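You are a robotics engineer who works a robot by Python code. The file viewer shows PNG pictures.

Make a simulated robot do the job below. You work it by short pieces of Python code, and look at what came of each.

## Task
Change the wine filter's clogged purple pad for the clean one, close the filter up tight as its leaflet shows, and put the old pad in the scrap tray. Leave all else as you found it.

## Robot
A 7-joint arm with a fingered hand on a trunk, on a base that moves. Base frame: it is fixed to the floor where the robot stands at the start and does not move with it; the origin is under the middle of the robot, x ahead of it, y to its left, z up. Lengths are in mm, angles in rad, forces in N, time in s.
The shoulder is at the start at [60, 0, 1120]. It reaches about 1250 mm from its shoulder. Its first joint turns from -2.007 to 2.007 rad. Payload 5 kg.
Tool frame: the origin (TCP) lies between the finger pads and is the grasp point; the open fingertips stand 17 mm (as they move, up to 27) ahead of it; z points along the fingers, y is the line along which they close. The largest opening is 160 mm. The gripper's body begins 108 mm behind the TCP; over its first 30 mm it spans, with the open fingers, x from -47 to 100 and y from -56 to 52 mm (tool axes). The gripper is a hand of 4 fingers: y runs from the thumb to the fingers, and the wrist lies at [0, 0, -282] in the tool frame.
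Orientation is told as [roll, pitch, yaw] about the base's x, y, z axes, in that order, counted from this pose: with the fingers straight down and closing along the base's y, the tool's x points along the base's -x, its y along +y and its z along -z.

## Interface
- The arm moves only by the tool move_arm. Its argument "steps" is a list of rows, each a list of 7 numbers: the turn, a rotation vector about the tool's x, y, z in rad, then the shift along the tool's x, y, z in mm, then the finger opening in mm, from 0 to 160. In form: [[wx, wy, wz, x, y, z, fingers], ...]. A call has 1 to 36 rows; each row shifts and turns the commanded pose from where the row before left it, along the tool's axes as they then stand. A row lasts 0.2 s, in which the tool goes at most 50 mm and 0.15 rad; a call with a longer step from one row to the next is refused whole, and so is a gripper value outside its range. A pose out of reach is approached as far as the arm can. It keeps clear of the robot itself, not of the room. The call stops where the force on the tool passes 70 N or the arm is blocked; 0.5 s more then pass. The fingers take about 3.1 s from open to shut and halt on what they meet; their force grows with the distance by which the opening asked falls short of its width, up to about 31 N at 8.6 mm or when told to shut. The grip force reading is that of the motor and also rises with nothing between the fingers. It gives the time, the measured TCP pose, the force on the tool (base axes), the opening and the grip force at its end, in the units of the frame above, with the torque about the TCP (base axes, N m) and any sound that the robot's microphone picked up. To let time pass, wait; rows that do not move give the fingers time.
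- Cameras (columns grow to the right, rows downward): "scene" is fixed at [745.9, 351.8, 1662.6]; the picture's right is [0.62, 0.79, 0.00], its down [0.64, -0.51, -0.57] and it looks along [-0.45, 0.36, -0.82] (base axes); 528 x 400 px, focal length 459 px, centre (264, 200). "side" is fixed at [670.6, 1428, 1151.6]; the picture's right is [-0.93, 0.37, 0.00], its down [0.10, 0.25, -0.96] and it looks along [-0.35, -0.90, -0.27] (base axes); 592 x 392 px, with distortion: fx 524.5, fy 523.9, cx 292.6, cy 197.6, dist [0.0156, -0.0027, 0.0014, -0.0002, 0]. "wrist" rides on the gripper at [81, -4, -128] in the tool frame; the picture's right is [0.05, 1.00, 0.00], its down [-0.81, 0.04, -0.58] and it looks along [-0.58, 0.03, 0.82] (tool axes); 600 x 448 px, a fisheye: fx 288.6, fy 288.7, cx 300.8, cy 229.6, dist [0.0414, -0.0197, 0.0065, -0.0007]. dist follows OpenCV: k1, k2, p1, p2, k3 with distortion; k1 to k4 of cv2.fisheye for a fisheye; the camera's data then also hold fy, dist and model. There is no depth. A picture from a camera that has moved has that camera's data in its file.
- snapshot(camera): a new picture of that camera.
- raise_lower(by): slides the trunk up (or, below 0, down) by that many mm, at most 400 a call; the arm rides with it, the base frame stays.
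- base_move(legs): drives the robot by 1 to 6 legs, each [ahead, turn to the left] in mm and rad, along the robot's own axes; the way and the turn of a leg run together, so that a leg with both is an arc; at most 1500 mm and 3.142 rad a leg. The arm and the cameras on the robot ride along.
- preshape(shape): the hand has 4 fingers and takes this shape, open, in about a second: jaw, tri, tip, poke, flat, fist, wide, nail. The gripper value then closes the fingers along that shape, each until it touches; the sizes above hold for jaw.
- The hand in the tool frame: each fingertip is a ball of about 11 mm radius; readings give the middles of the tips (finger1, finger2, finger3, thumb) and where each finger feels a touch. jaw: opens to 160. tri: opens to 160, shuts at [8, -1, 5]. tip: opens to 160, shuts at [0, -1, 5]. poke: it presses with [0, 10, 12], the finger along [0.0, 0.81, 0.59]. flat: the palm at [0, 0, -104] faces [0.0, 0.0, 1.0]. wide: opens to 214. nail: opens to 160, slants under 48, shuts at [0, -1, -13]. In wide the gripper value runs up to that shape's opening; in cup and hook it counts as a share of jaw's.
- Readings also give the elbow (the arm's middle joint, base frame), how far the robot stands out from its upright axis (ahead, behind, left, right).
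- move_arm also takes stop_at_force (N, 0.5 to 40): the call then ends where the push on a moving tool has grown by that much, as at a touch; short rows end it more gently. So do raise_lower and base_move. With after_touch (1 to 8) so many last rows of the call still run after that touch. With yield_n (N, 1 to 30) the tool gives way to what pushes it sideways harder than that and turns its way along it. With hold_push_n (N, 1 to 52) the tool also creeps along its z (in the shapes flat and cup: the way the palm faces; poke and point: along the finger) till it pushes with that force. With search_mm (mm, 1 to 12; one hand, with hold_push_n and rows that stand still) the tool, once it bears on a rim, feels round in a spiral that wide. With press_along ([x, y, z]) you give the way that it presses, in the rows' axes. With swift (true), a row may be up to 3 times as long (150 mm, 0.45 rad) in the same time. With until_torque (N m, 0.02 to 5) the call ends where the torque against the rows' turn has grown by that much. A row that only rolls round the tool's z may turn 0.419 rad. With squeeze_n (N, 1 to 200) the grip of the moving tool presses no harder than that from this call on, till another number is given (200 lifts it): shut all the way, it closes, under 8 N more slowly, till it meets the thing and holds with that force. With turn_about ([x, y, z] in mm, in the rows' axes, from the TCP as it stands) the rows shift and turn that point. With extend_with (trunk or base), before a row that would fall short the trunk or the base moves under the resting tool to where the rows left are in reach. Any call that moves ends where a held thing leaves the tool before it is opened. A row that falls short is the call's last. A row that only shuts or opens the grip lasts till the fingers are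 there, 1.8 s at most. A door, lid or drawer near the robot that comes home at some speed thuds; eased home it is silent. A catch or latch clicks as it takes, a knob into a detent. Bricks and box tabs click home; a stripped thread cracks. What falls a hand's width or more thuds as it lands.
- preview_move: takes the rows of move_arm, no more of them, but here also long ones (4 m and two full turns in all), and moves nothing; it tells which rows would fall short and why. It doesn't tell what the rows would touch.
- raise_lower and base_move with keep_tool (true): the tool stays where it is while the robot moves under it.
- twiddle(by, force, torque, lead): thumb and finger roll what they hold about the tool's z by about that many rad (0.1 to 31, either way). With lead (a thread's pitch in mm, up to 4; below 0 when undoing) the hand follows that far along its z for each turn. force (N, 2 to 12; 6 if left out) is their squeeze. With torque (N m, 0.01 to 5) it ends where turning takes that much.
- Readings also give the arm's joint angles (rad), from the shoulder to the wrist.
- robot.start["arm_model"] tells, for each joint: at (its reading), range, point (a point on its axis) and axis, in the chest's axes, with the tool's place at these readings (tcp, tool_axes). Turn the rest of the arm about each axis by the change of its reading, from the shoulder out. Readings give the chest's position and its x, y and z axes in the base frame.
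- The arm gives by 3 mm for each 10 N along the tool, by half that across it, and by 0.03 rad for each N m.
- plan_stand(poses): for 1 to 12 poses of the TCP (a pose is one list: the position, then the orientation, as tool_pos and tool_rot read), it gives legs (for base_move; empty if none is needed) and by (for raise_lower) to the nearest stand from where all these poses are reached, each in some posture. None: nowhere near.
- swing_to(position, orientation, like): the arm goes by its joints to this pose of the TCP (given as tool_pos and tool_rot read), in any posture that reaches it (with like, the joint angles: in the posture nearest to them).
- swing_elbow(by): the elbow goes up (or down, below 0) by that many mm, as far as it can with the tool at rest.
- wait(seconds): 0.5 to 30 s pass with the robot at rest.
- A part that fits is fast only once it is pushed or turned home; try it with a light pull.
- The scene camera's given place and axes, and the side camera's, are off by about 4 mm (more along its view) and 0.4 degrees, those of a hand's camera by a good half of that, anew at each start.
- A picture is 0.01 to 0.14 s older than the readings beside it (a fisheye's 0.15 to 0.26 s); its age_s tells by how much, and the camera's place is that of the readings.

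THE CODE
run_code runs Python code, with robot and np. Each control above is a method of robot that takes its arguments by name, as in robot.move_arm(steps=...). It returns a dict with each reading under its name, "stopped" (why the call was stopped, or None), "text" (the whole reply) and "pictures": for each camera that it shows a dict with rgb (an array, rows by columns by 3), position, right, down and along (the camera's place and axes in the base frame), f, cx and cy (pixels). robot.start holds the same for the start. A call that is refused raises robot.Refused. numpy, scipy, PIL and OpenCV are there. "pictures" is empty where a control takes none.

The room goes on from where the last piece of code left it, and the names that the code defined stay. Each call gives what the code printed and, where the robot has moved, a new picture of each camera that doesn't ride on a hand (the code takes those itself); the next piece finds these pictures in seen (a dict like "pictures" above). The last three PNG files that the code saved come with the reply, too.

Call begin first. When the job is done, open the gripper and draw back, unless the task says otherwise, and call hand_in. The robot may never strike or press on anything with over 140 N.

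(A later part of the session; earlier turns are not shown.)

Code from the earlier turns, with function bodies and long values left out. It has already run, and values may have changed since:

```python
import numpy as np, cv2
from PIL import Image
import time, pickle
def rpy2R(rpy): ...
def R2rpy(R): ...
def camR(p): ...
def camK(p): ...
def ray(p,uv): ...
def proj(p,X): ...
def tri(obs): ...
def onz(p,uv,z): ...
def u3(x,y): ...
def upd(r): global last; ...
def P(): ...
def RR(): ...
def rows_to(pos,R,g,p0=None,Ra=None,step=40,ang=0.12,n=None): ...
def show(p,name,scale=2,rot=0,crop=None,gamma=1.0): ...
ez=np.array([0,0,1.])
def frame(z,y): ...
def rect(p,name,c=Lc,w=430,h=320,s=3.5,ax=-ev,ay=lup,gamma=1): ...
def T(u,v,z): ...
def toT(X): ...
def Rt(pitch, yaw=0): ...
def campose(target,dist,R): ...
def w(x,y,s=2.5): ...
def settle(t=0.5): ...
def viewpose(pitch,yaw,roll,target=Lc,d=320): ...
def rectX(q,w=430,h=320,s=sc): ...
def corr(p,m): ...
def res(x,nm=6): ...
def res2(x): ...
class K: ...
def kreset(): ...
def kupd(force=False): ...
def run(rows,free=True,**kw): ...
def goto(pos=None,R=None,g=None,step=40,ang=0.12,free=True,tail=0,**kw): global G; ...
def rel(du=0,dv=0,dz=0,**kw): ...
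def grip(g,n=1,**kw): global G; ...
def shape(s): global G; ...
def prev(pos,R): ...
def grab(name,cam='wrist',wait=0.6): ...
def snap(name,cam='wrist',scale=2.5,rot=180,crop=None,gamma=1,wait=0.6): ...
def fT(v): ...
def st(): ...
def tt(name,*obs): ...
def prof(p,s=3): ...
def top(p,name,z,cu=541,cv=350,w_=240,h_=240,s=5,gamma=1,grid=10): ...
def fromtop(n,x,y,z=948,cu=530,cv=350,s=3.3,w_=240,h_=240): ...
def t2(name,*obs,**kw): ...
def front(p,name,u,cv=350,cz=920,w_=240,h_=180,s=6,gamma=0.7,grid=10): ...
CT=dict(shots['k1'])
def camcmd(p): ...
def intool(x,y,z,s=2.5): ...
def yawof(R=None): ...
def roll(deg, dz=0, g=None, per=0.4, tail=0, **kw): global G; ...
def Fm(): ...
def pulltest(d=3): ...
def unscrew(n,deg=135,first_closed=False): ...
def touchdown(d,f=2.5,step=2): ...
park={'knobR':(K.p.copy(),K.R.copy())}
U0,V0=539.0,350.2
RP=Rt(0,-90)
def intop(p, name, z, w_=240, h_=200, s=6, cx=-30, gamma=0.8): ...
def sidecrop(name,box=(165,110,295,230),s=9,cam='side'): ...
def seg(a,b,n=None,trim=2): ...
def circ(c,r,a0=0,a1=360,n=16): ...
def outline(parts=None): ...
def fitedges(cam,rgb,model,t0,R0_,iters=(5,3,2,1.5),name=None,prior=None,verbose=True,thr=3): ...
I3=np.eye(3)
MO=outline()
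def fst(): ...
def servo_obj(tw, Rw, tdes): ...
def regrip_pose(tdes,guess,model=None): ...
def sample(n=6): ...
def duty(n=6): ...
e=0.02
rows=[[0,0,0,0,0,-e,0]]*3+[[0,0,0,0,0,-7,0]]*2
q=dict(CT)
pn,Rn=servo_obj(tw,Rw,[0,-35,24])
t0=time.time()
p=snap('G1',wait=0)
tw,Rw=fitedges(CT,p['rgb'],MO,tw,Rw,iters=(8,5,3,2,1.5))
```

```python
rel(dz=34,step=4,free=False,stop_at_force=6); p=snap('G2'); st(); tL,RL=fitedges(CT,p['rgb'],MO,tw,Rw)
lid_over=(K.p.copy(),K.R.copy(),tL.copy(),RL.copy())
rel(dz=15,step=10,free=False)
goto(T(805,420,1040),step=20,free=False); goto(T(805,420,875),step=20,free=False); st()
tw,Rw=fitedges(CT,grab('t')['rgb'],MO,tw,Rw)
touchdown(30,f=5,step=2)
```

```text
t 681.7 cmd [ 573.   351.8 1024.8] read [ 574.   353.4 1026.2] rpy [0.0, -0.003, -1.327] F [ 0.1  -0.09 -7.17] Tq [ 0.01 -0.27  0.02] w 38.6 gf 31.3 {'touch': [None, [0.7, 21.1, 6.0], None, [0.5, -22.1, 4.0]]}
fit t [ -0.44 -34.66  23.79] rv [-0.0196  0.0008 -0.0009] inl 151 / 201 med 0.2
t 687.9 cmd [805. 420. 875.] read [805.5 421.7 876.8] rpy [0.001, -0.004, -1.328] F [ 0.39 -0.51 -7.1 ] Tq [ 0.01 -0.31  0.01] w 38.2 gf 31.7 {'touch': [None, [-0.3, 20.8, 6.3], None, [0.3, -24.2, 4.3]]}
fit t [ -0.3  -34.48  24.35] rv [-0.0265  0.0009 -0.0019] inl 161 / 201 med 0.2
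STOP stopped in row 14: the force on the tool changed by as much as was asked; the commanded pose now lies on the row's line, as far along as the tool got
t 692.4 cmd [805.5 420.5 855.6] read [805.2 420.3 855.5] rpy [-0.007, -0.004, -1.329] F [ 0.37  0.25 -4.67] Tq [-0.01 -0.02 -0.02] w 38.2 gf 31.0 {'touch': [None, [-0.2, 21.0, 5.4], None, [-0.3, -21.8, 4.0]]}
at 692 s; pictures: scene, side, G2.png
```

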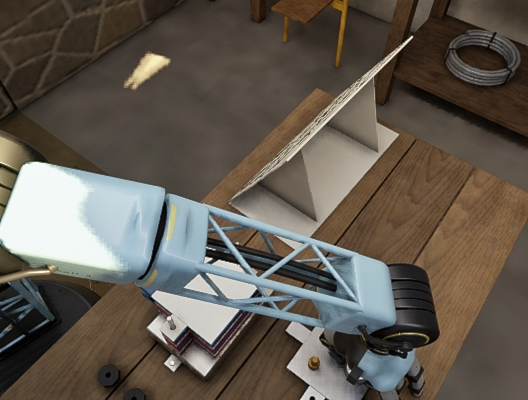

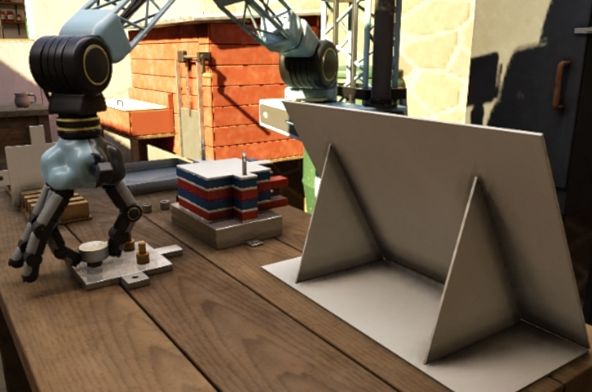

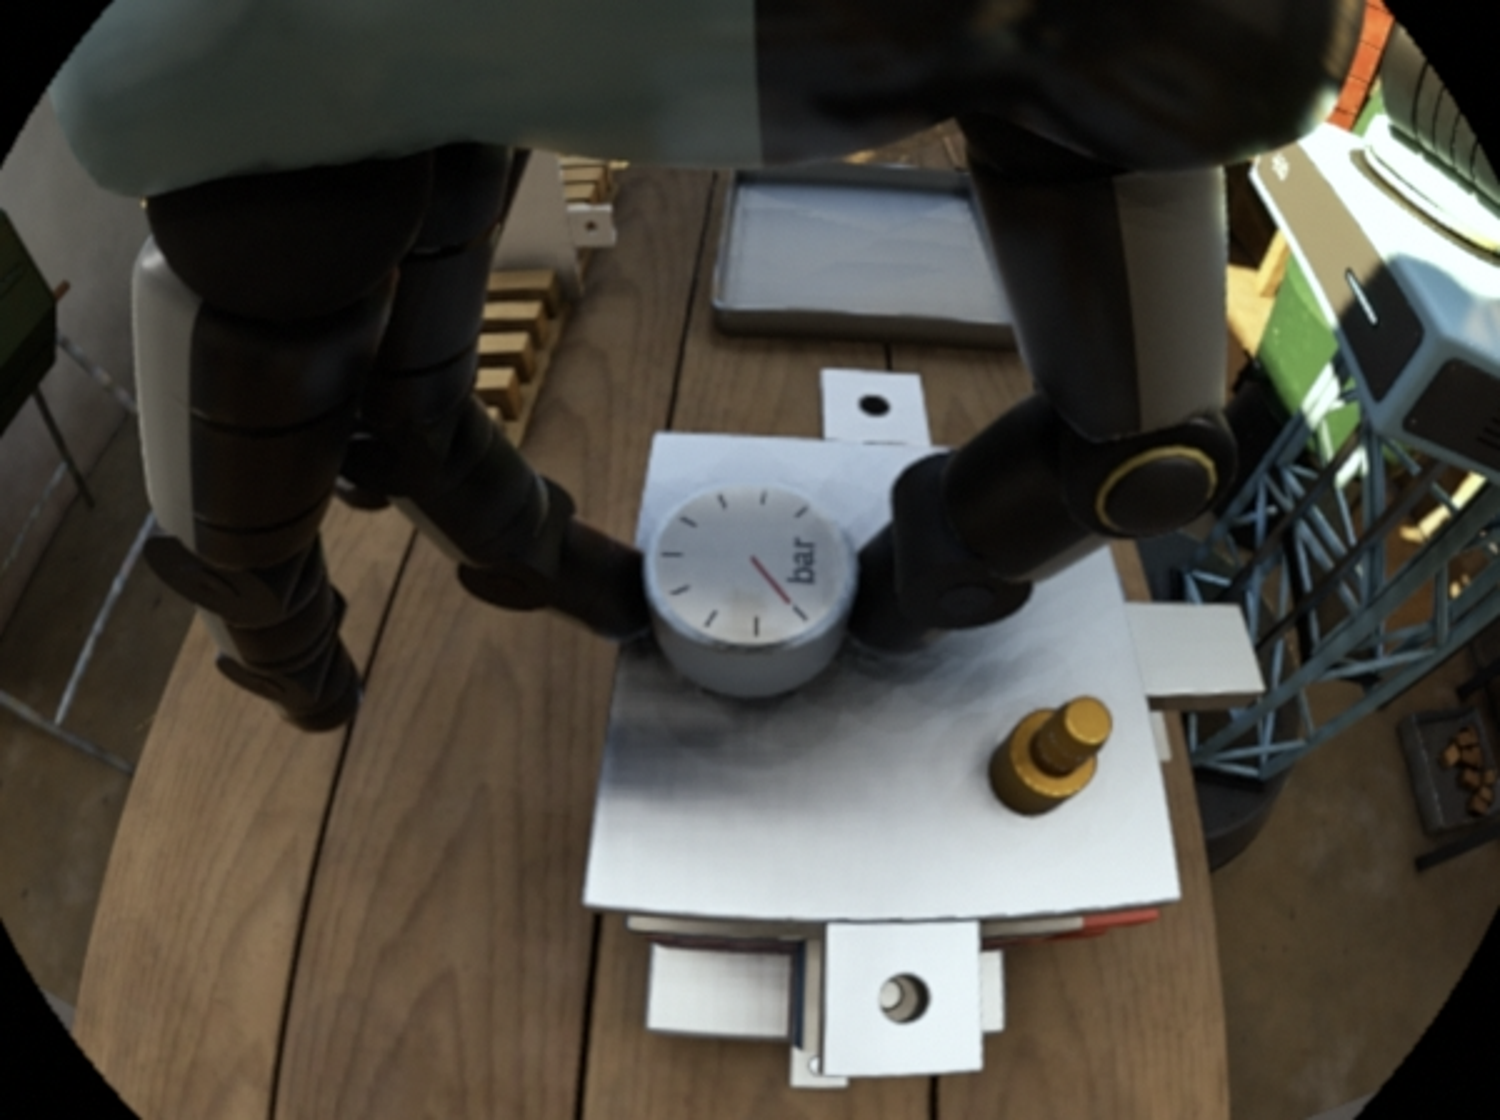

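```python
for i in range(4):
    rel(dz=-0.8,free=False); settle(0.5); st()
    if Fm()[2]>-0.8: break
grip(48); grip(62); settle(0.5); kreset(); park['lid']=(K.p.copy(),K.R.copy())
rel(dz=40,step=15); goto(T(760,400,1030),RP); shape('jaw'); grip(152)
goto(T(U0,V0+28,1030),RP); goto(T(U0,V0+28,985),RP); p=snap('P0'); st()
tw,Rw=fitedges(CT,p['rgb'],MO,[-28,0,41],I3,name='fit'); sidecrop('sd')
```

```text
t 693.4 cmd [805.5 420.5 854.8] read [805.6 421.4 856.1] rpy [-0.007, -0.004, -1.329] F [ 1.    0.08 -4.59] Tq [-0.   -0.02 -0.03] w 38.2 gf 31.3 {'touch': [None, [0.1, 22.2, 6.1], None, [-0.4, -22.4, 3.7]]}
t 694.3 cmd [805.5 420.5 854. ] read [805.7 421.5 855.9] rpy [-0.008, -0.004, -1.329] F [-0.54 -0.91 -2.48] Tq [0.   0.01 0.04] w 38.2 gf 30.9 {'touch': [None, [-0.2, 21.0, 6.3], None, [0.0, -21.9, 3.6]]}
t 695.0 cmd [805.5 420.5 853.2] read [805.7 421.5 855.9] rpy [-0.008, -0.004, -1.329] F [-0.15 -1.6  -2.12] Tq [-0.02  0.    0.01] w 38.2 gf 31.4 {'touch': [None, [0.1, 20.8, 6.2], None, [0.0, -21.9, 4.0]]}
t 695.8 cmd [805.5 420.5 852.4] read [805.7 421.5 855.8] rpy [-0.008, -0.004, -1.329] F [-0.97 -1.8   0.04] Tq [-0.    0.06  0.03] w 38.2 gf 30.6 {'touch': [None, [0.2, 20.9, 5.6], None, [0.2, -22.1, 4.6]]}
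t 707.3 cmd [538.5 378.2 984.3] read [537.2 377.2 982.4] rpy [0.006, 0.001, -1.327] F [-0.54 -0.3  -0.42] Tq [-0.    0.02  0.02] w 150.7 gf 0.2 {}
fit t [-26.24   0.5   38.11] rv [ 0.008  -0.0071  0.0027] inl 173 / 201 med 0.12
at 707 s; pictures: scene, side, P0.png, fit.png, sd.png
```

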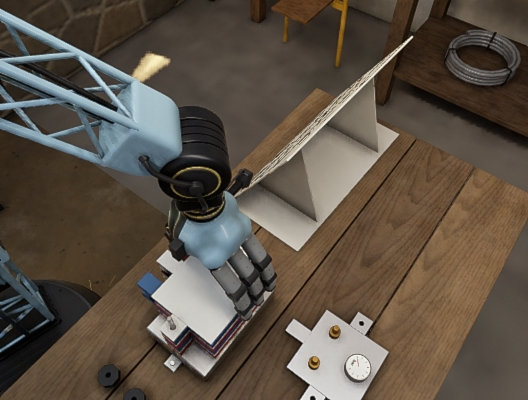

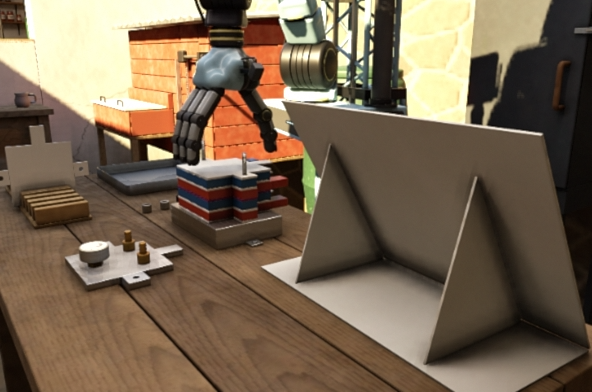

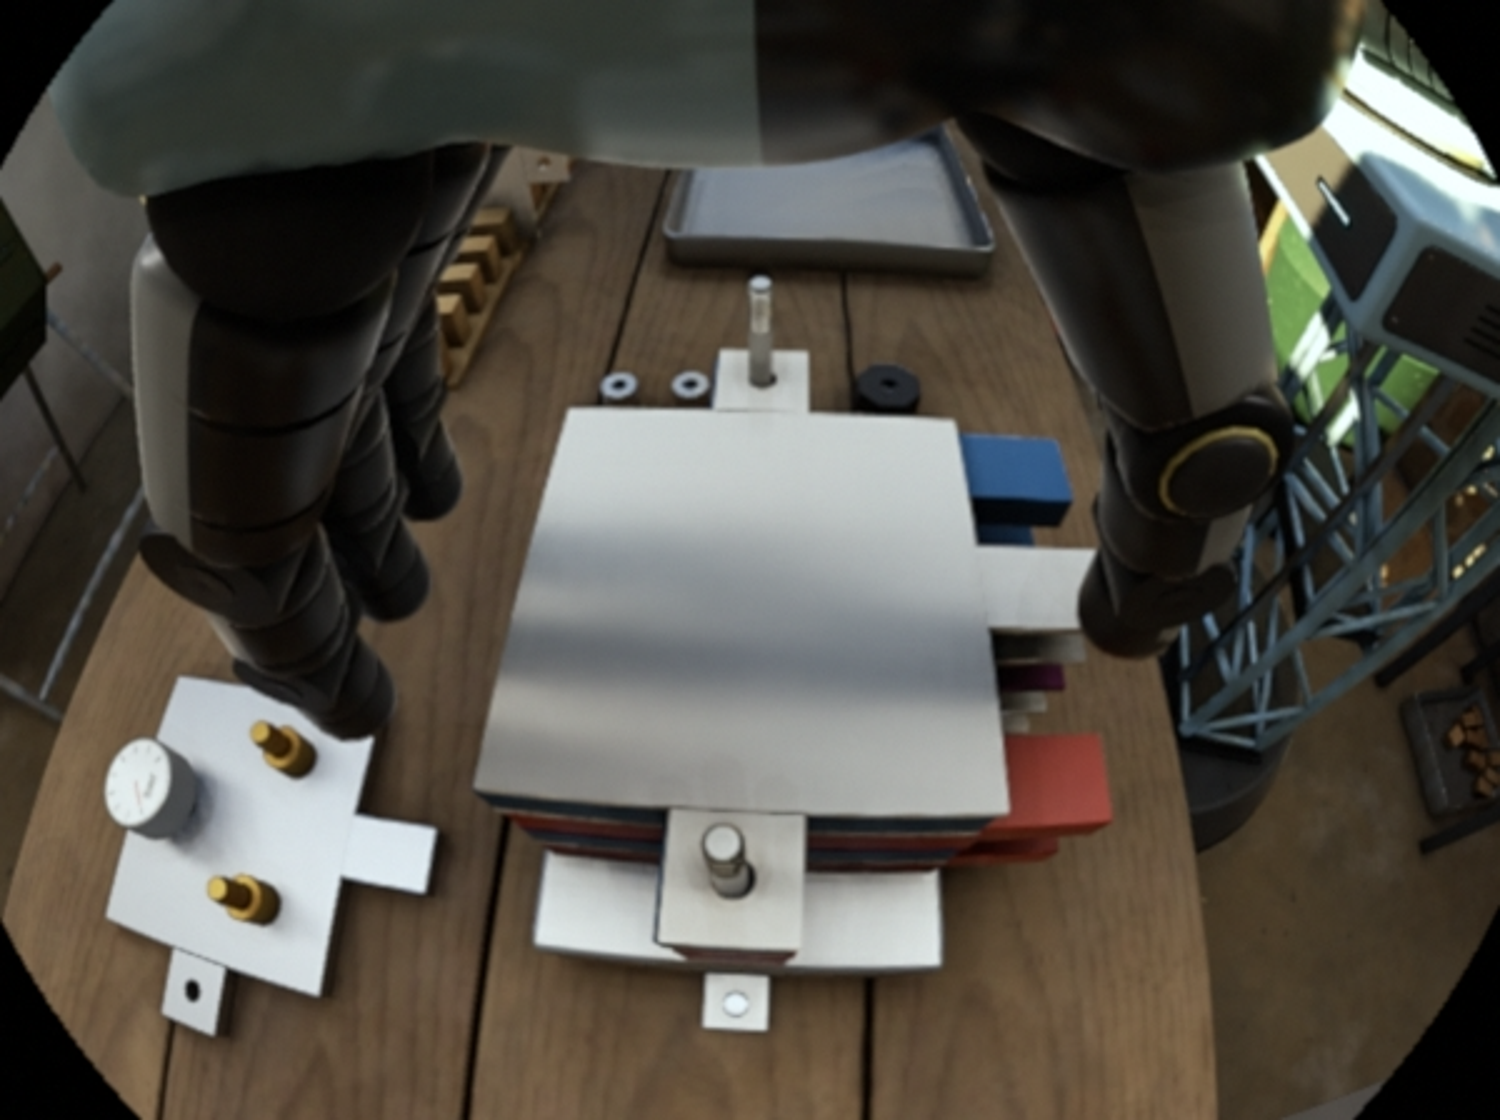

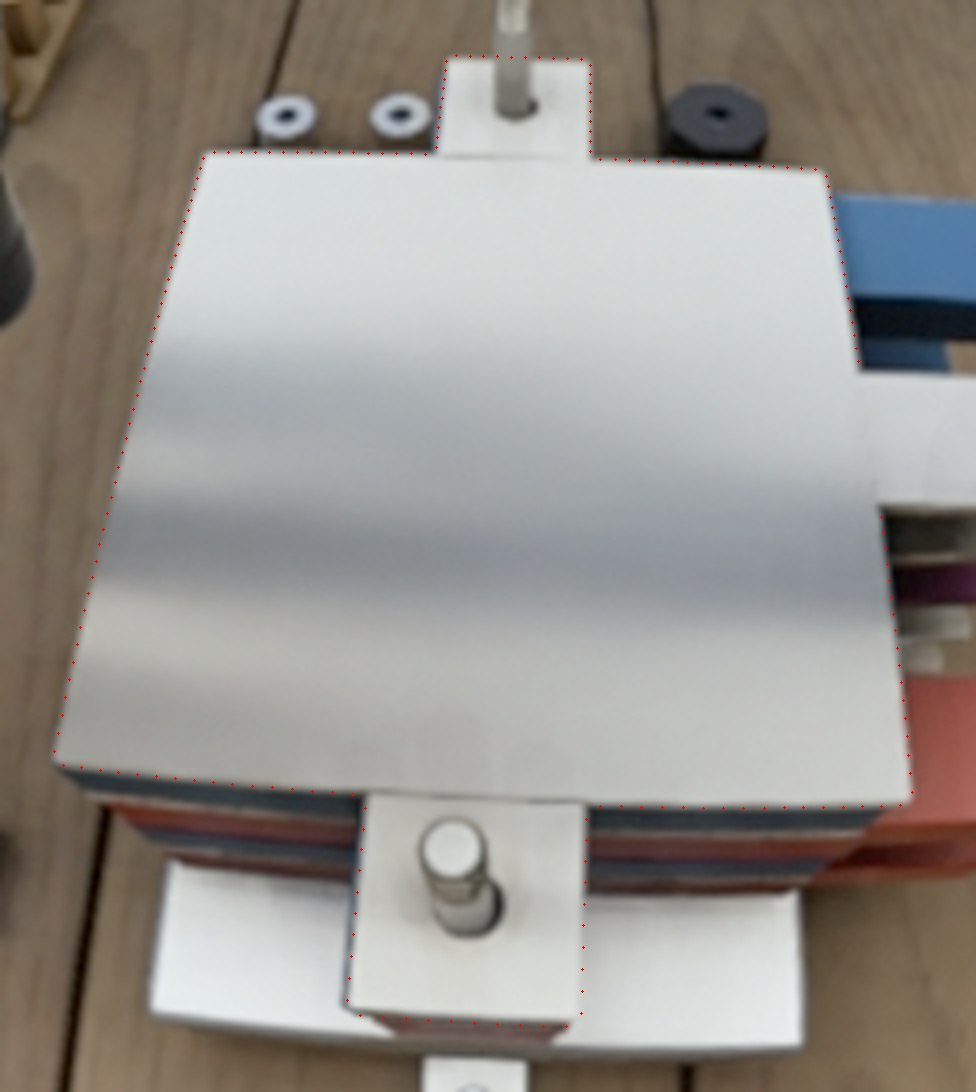

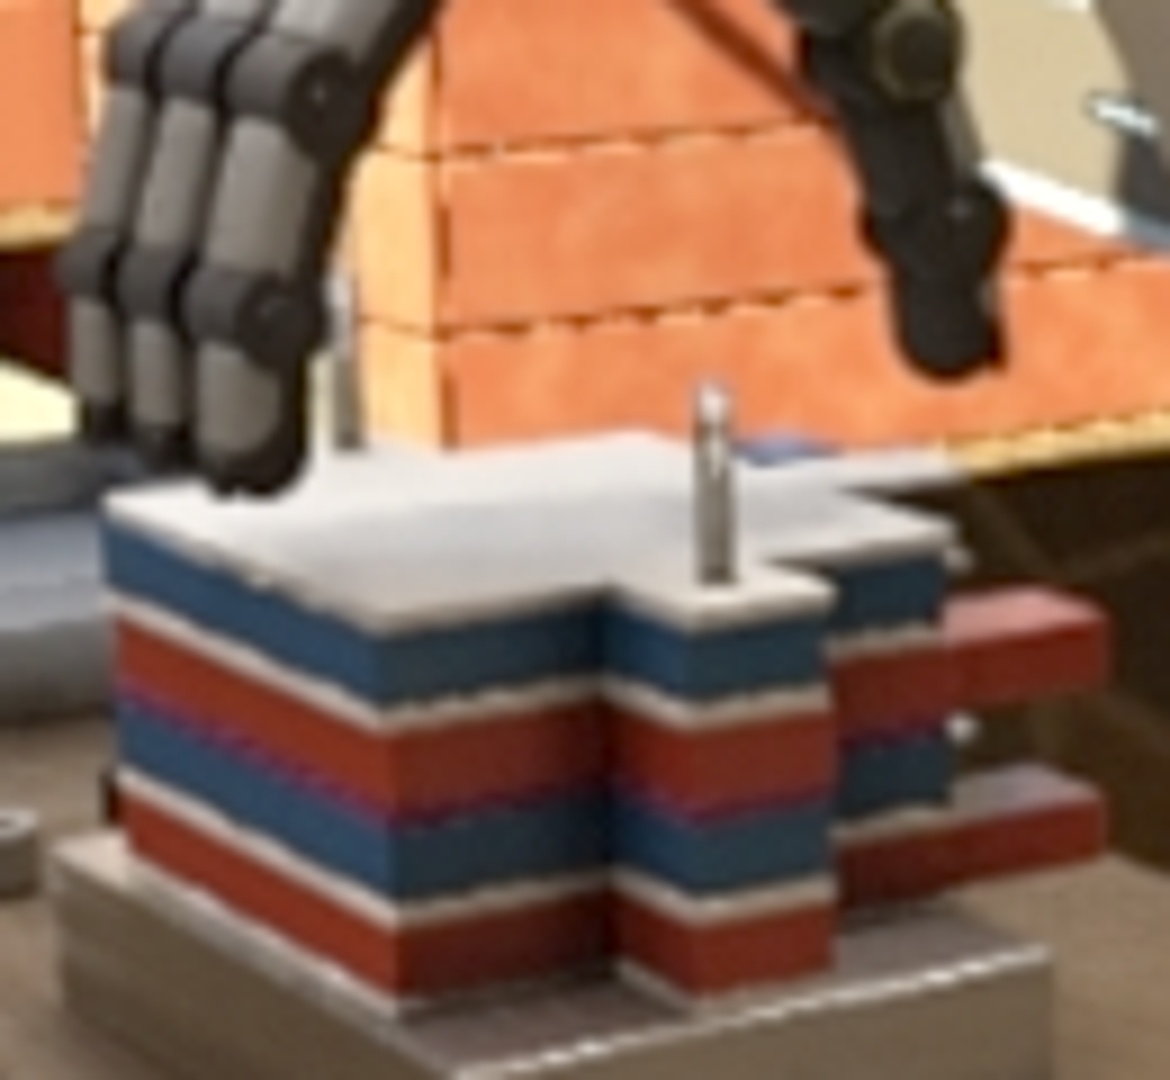

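```python
pn,Rn=servo_obj(tw,Rw,[-28,-0.7,-3.5]); goto(pn+ez*12,Rn); goto(pn,Rn,stop_at_force=3)
tw,Rw=regrip_pose([-28,-0.7,-3.5],[-28,-0.7,-3.5])
t0=time.time(); grip(138); grip(0,squeeze_n=14); duty(4); fst()
p=snap('P1',wait=0); tw,Rw=fitedges(CT,p['rgb'],MO,tw,Rw); sidecrop('sd'); print(time.time()-t0)
```

```text
fit t [-28.22  -2.41  -1.36] rv [ 0.0058 -0.0064  0.0031] inl 157 / 201 med 0.18
fit t [-29.05  -1.1   -3.46] rv [ 0.0037 -0.0046  0.0031] inl 151 / 201 med 0.15
touch [4, 4, 4, 4] Fz [-0.3, -0.2, -0.5, -0.2] w 125.6 gf 14.2 tipsum 149.2
cmd 0 w 125.6 gf 14.2 F [1.43 0.23 0.09] tips [[73.6, 6.4], [73.0, 6.0], [72.9, 6.5], [-76.0, 3.7]] touch [[64.6, 5.8], [63.5, 5.3], [63.9, 5.9], [-68.1, 1.6]]
fit t [-29.34  -1.07  -3.94] rv [ 0.0007 -0.0028  0.0051] inl 143 / 201 med 0.14
20.185805320739746
at 715 s; pictures: scene, side, P1.png, sd.png
```

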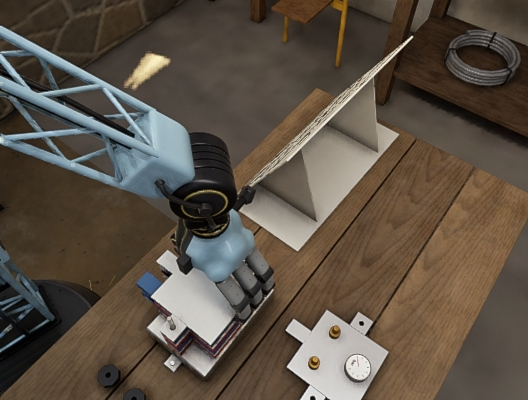

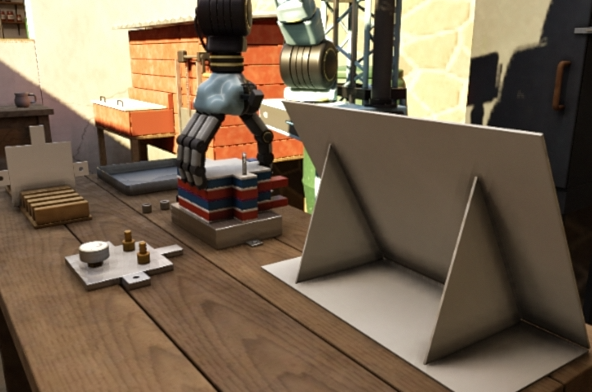

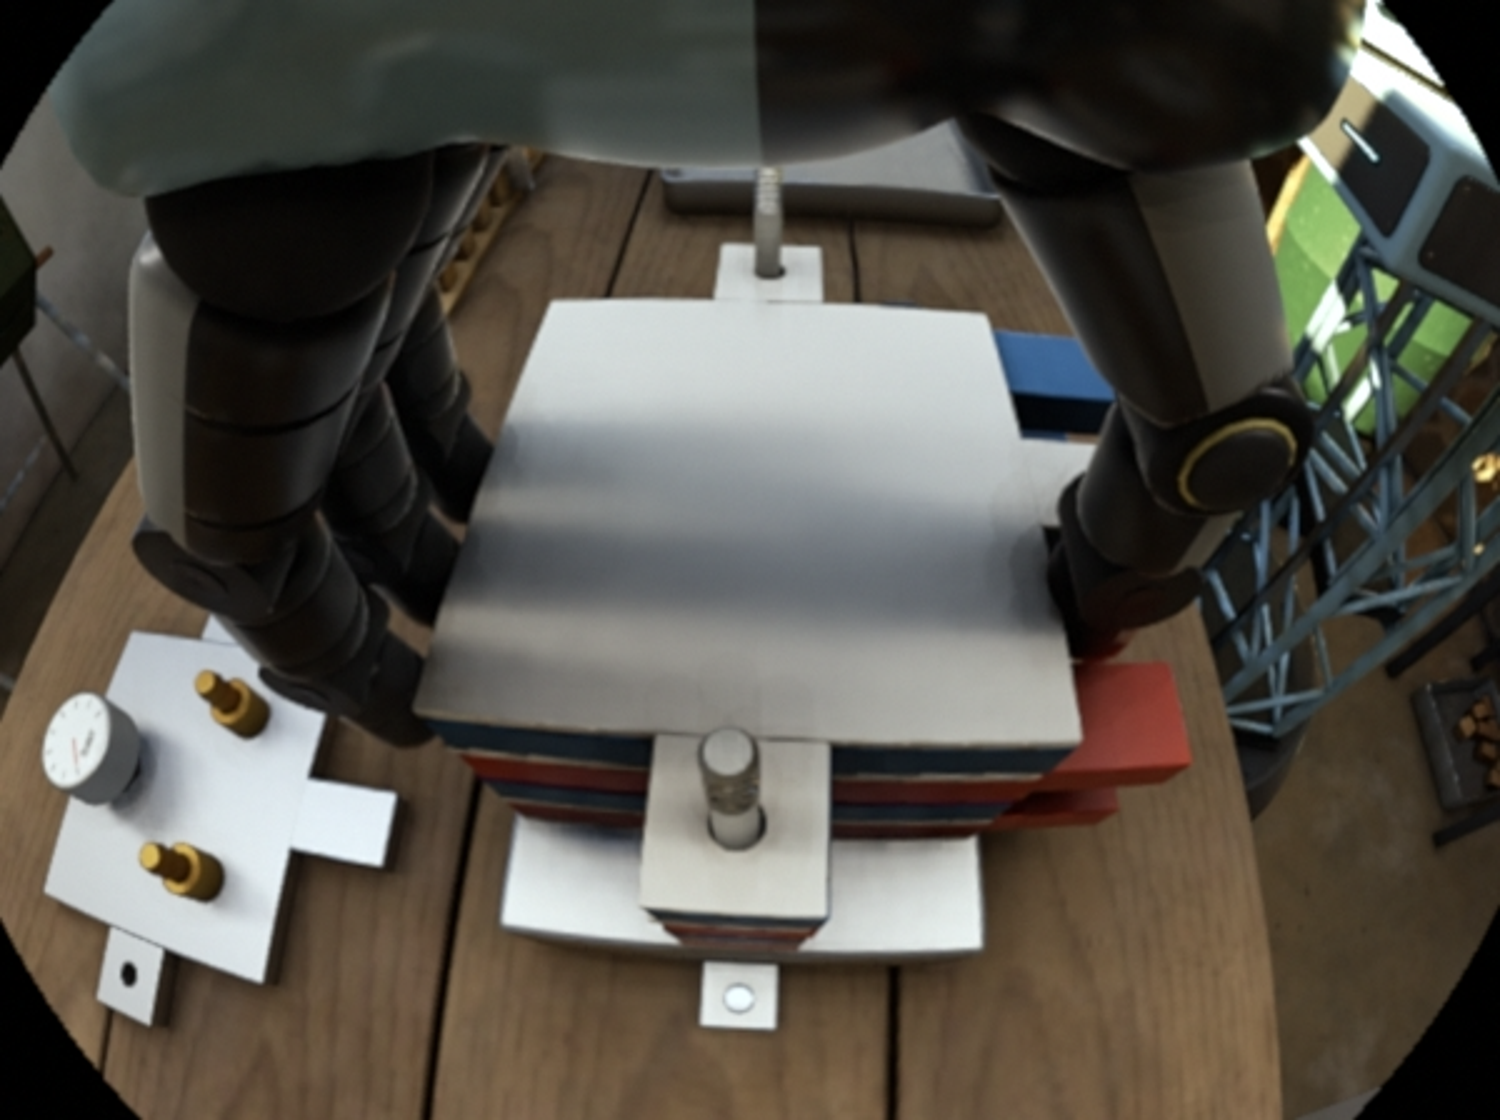

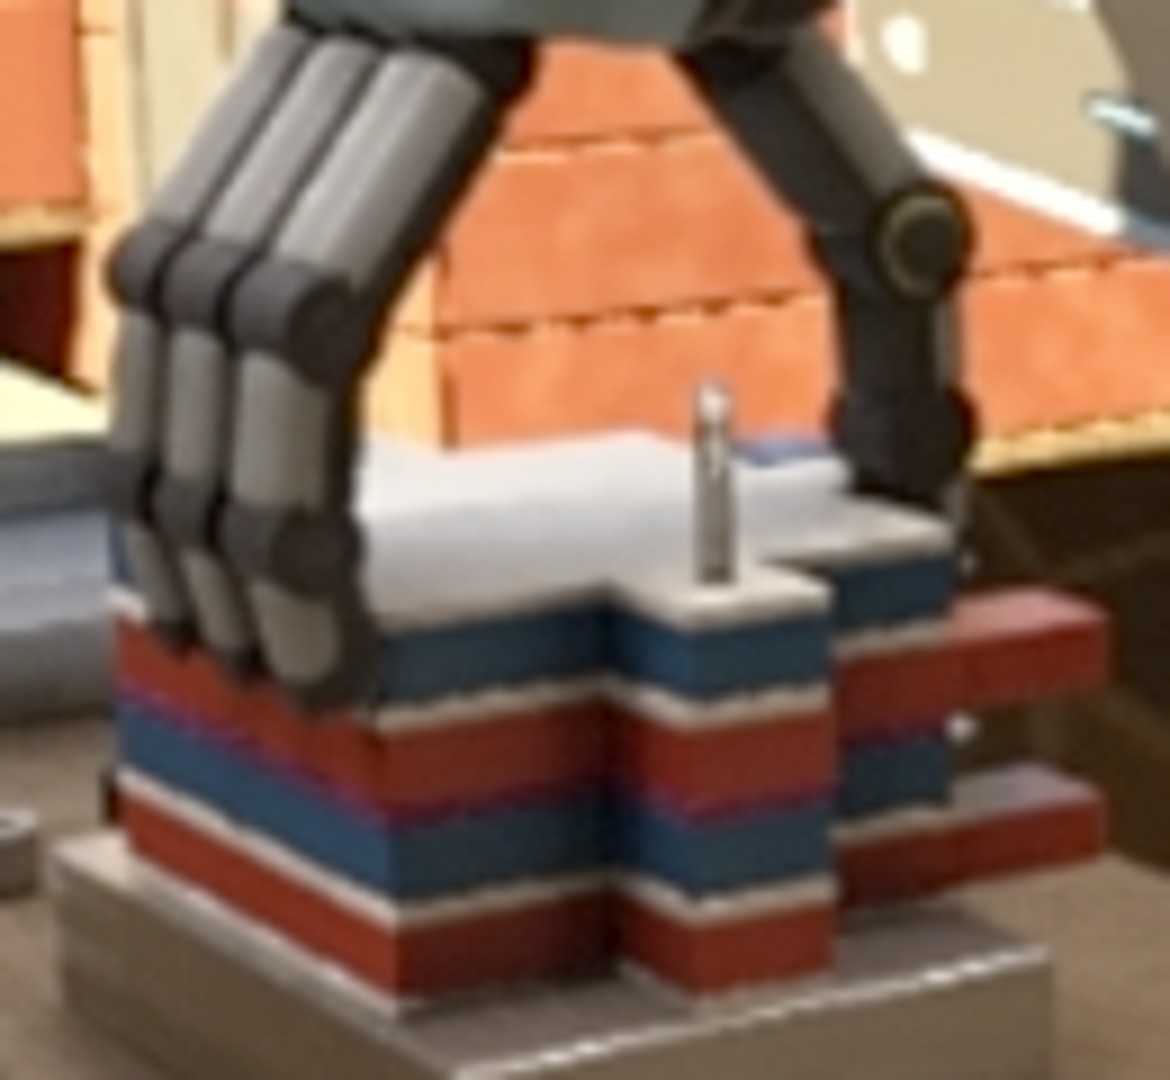

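```python
rel(du=0.5,dz=3,step=4,free=False); rel(dz=9,step=3,free=False,stop_at_force=8); settle(0.5); st(); fst()
p=snap('P2',wait=0); tw,Rw=fitedges(CT,p['rgb'],MO,tw,Rw); sidecrop('sd')
```

```text
t 716.7 cmd [538.8 379.3 952.5] read [539.  380.3 952.7] rpy [0.0, -0.002, -1.331] F [ 2.35 -0.19 -2.44] Tq [ 0.09 -0.02 -0.03] w 124.9 gf 14.0 {'touch': [[29.8, 64.4, 6.5], [1.1, 64.4, 5.9], [-30.3, 63.9, 5.9], [-0.3, -68.1, 1.6]]}
cmd 0 w 124.9 gf 14.0 F [ 2.35 -0.19 -2.44] tips [[72.2, 6.0], [73.0, 6.0], [72.9, 6.5], [-77.4, 4.5]] touch [[64.4, 6.5], [64.4, 5.9], [63.9, 5.9], [-68.1, 1.6]]
fit t [-29.15  -1.06  -3.49] rv [-0.0011  0.009   0.0049] inl 140 / 201 med 0.12
at 717 s; pictures: scene, side, P2.png, sd.png
```

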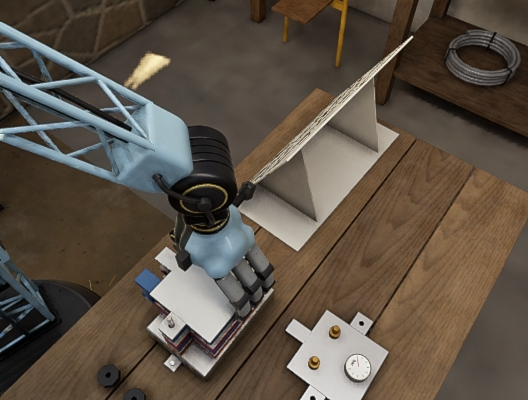

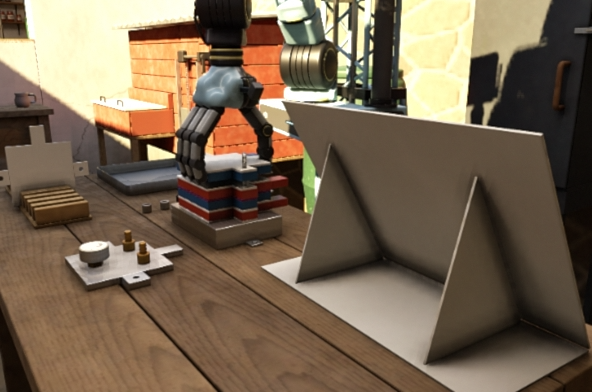

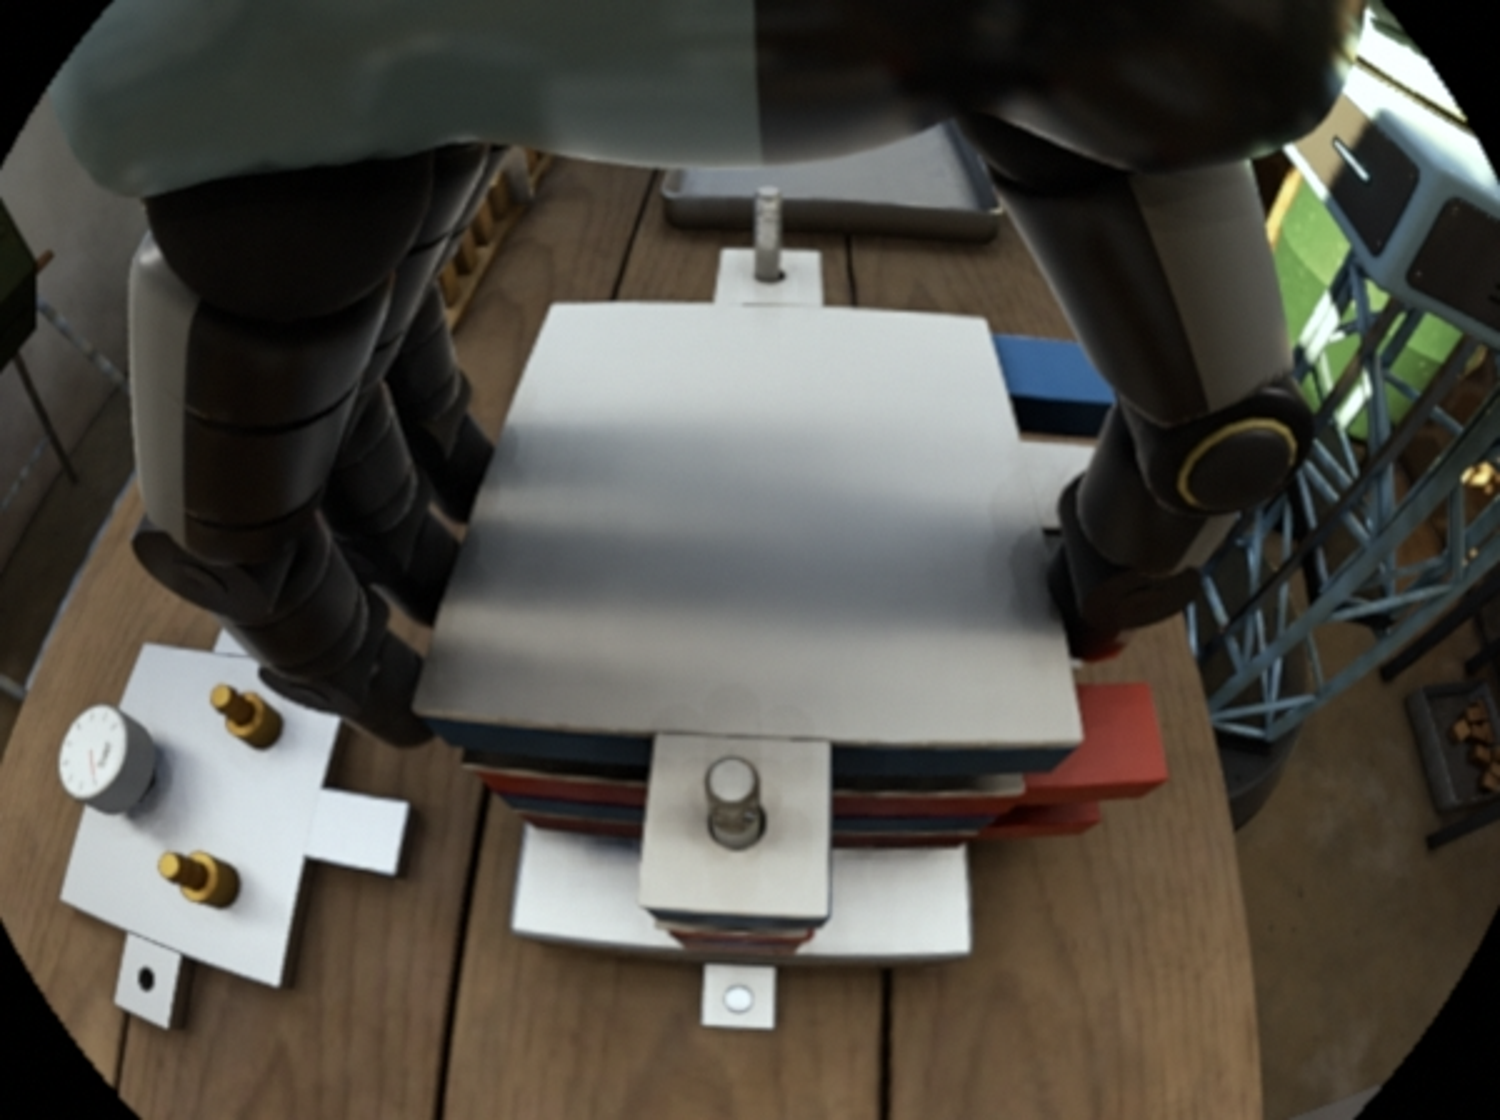

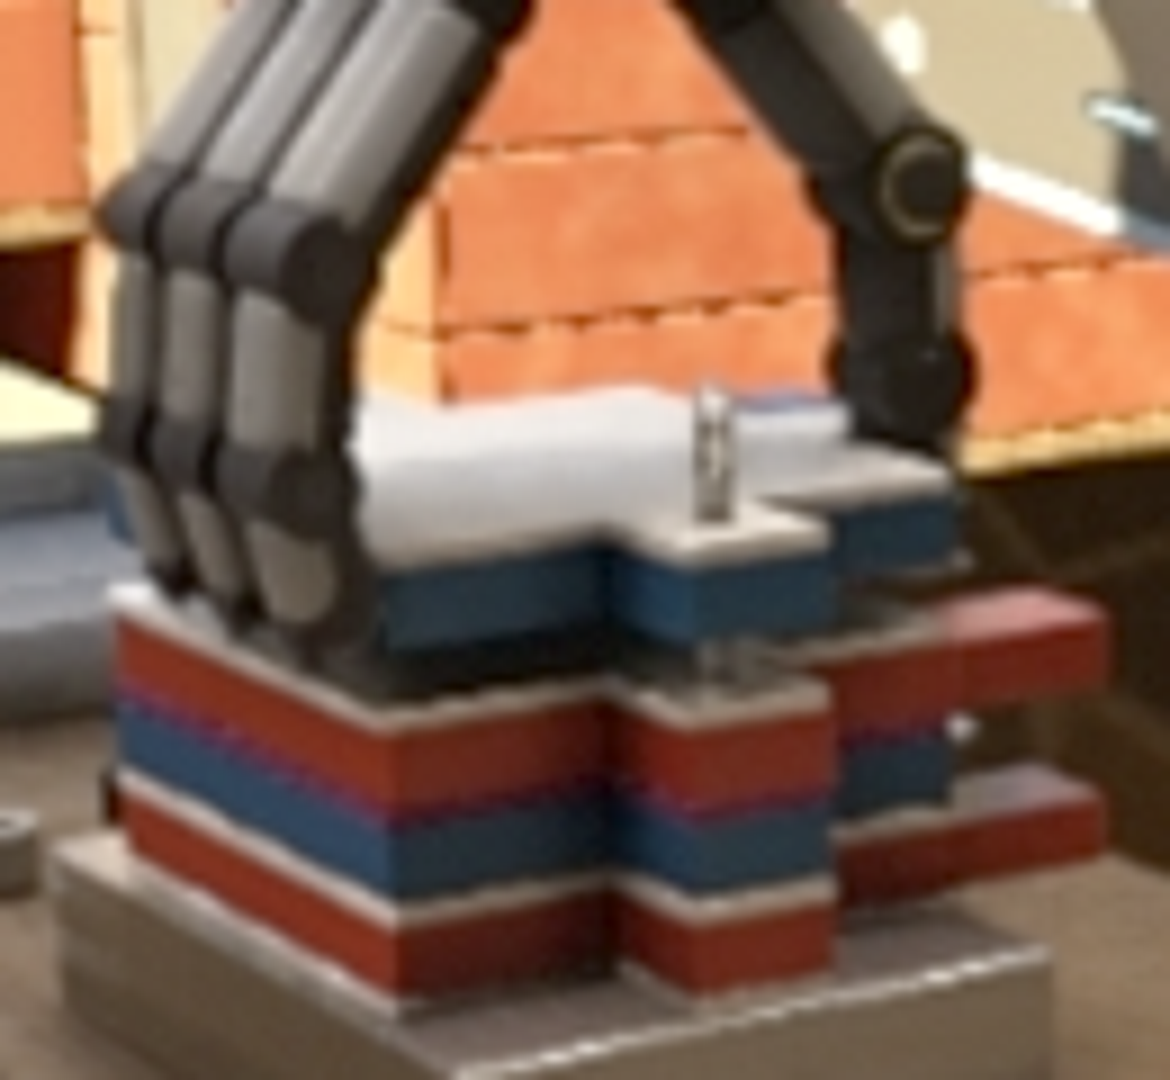

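```python
rel(du=0.7,free=False)
rel(dz=20,step=4,free=False,stop_at_force=5); settle(0.5); st()
rel(dz=32,step=4,free=False,stop_at_force=5); p=snap('P3'); st(); fst(); tw,Rw=fitedges(CT,p['rgb'],MO,tw,Rw)
def holes(p,tw,Rw,name,s=14,dz=0):
    q=dict(CT); q['rgb']=p['rgb']; out=[]
    for sx in(81,-81):
        im=rect(q,None,c=tw+Rw@np.array([sx,0,dz]),w=50,h=50,s=s,ax=-Rw[:,0],ay=Rw[:,1],gamma=0.7)
        cv2.drawMarker(im,(25*s,25*s),(0,255,0),markerSize=8); out.append(im)
    Image.fromarray(np.hstack(out)).save(name+'.png')
holes(p,tw,Rw,'holes'); blue_over=(K.p.copy(),K.R.copy(),tw.copy(),Rw.copy()); sidecrop('sd',box=(165,90,295,210))
```

```text
t 718.9 cmd [539.5 379.3 972.5] read [541.7 379.8 972. ] rpy [0.001, -0.001, -1.328] F [ 0.07 -0.16 -1.95] Tq [0.04 0.   0.02] w 124.9 gf 14.2 {'touch': [[29.6, 64.5, 6.2], [-0.4, 64.4, 5.9], [-29.8, 63.7, 5.9], [0.3, -68.5, 2.1]]}
t 721.6 cmd [ 539.5  379.3 1004.5] read [ 539.4  380.4 1003.8] rpy [0.001, -0.001, -1.328] F [ 0.27 -0.1  -2.44] Tq [ 0.09 -0.02 -0.03] w 124.9 gf 14.1 {'touch': [[29.5, 63.9, 6.1], [0.0, 64.6, 5.8], [-29.9, 64.6, 5.7], [-0.2, -68.8, 2.1]]}
cmd 0 w 124.9 gf 14.1 F [ 0.27 -0.1  -2.44] tips [[72.2, 6.0], [73.0, 6.0], [72.9, 6.5], [-77.8, 3.8]] touch [[63.9, 6.1], [64.6, 5.8], [64.6, 5.7], [-68.8, 2.1]]
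fit t [-29.5   -1.11  -3.31] rv [-0.0006  0.0118  0.0051] inl 127 / 201 med 0.22
at 722 s; pictures: scene, side, P3.png, holes.png, sd.png
```

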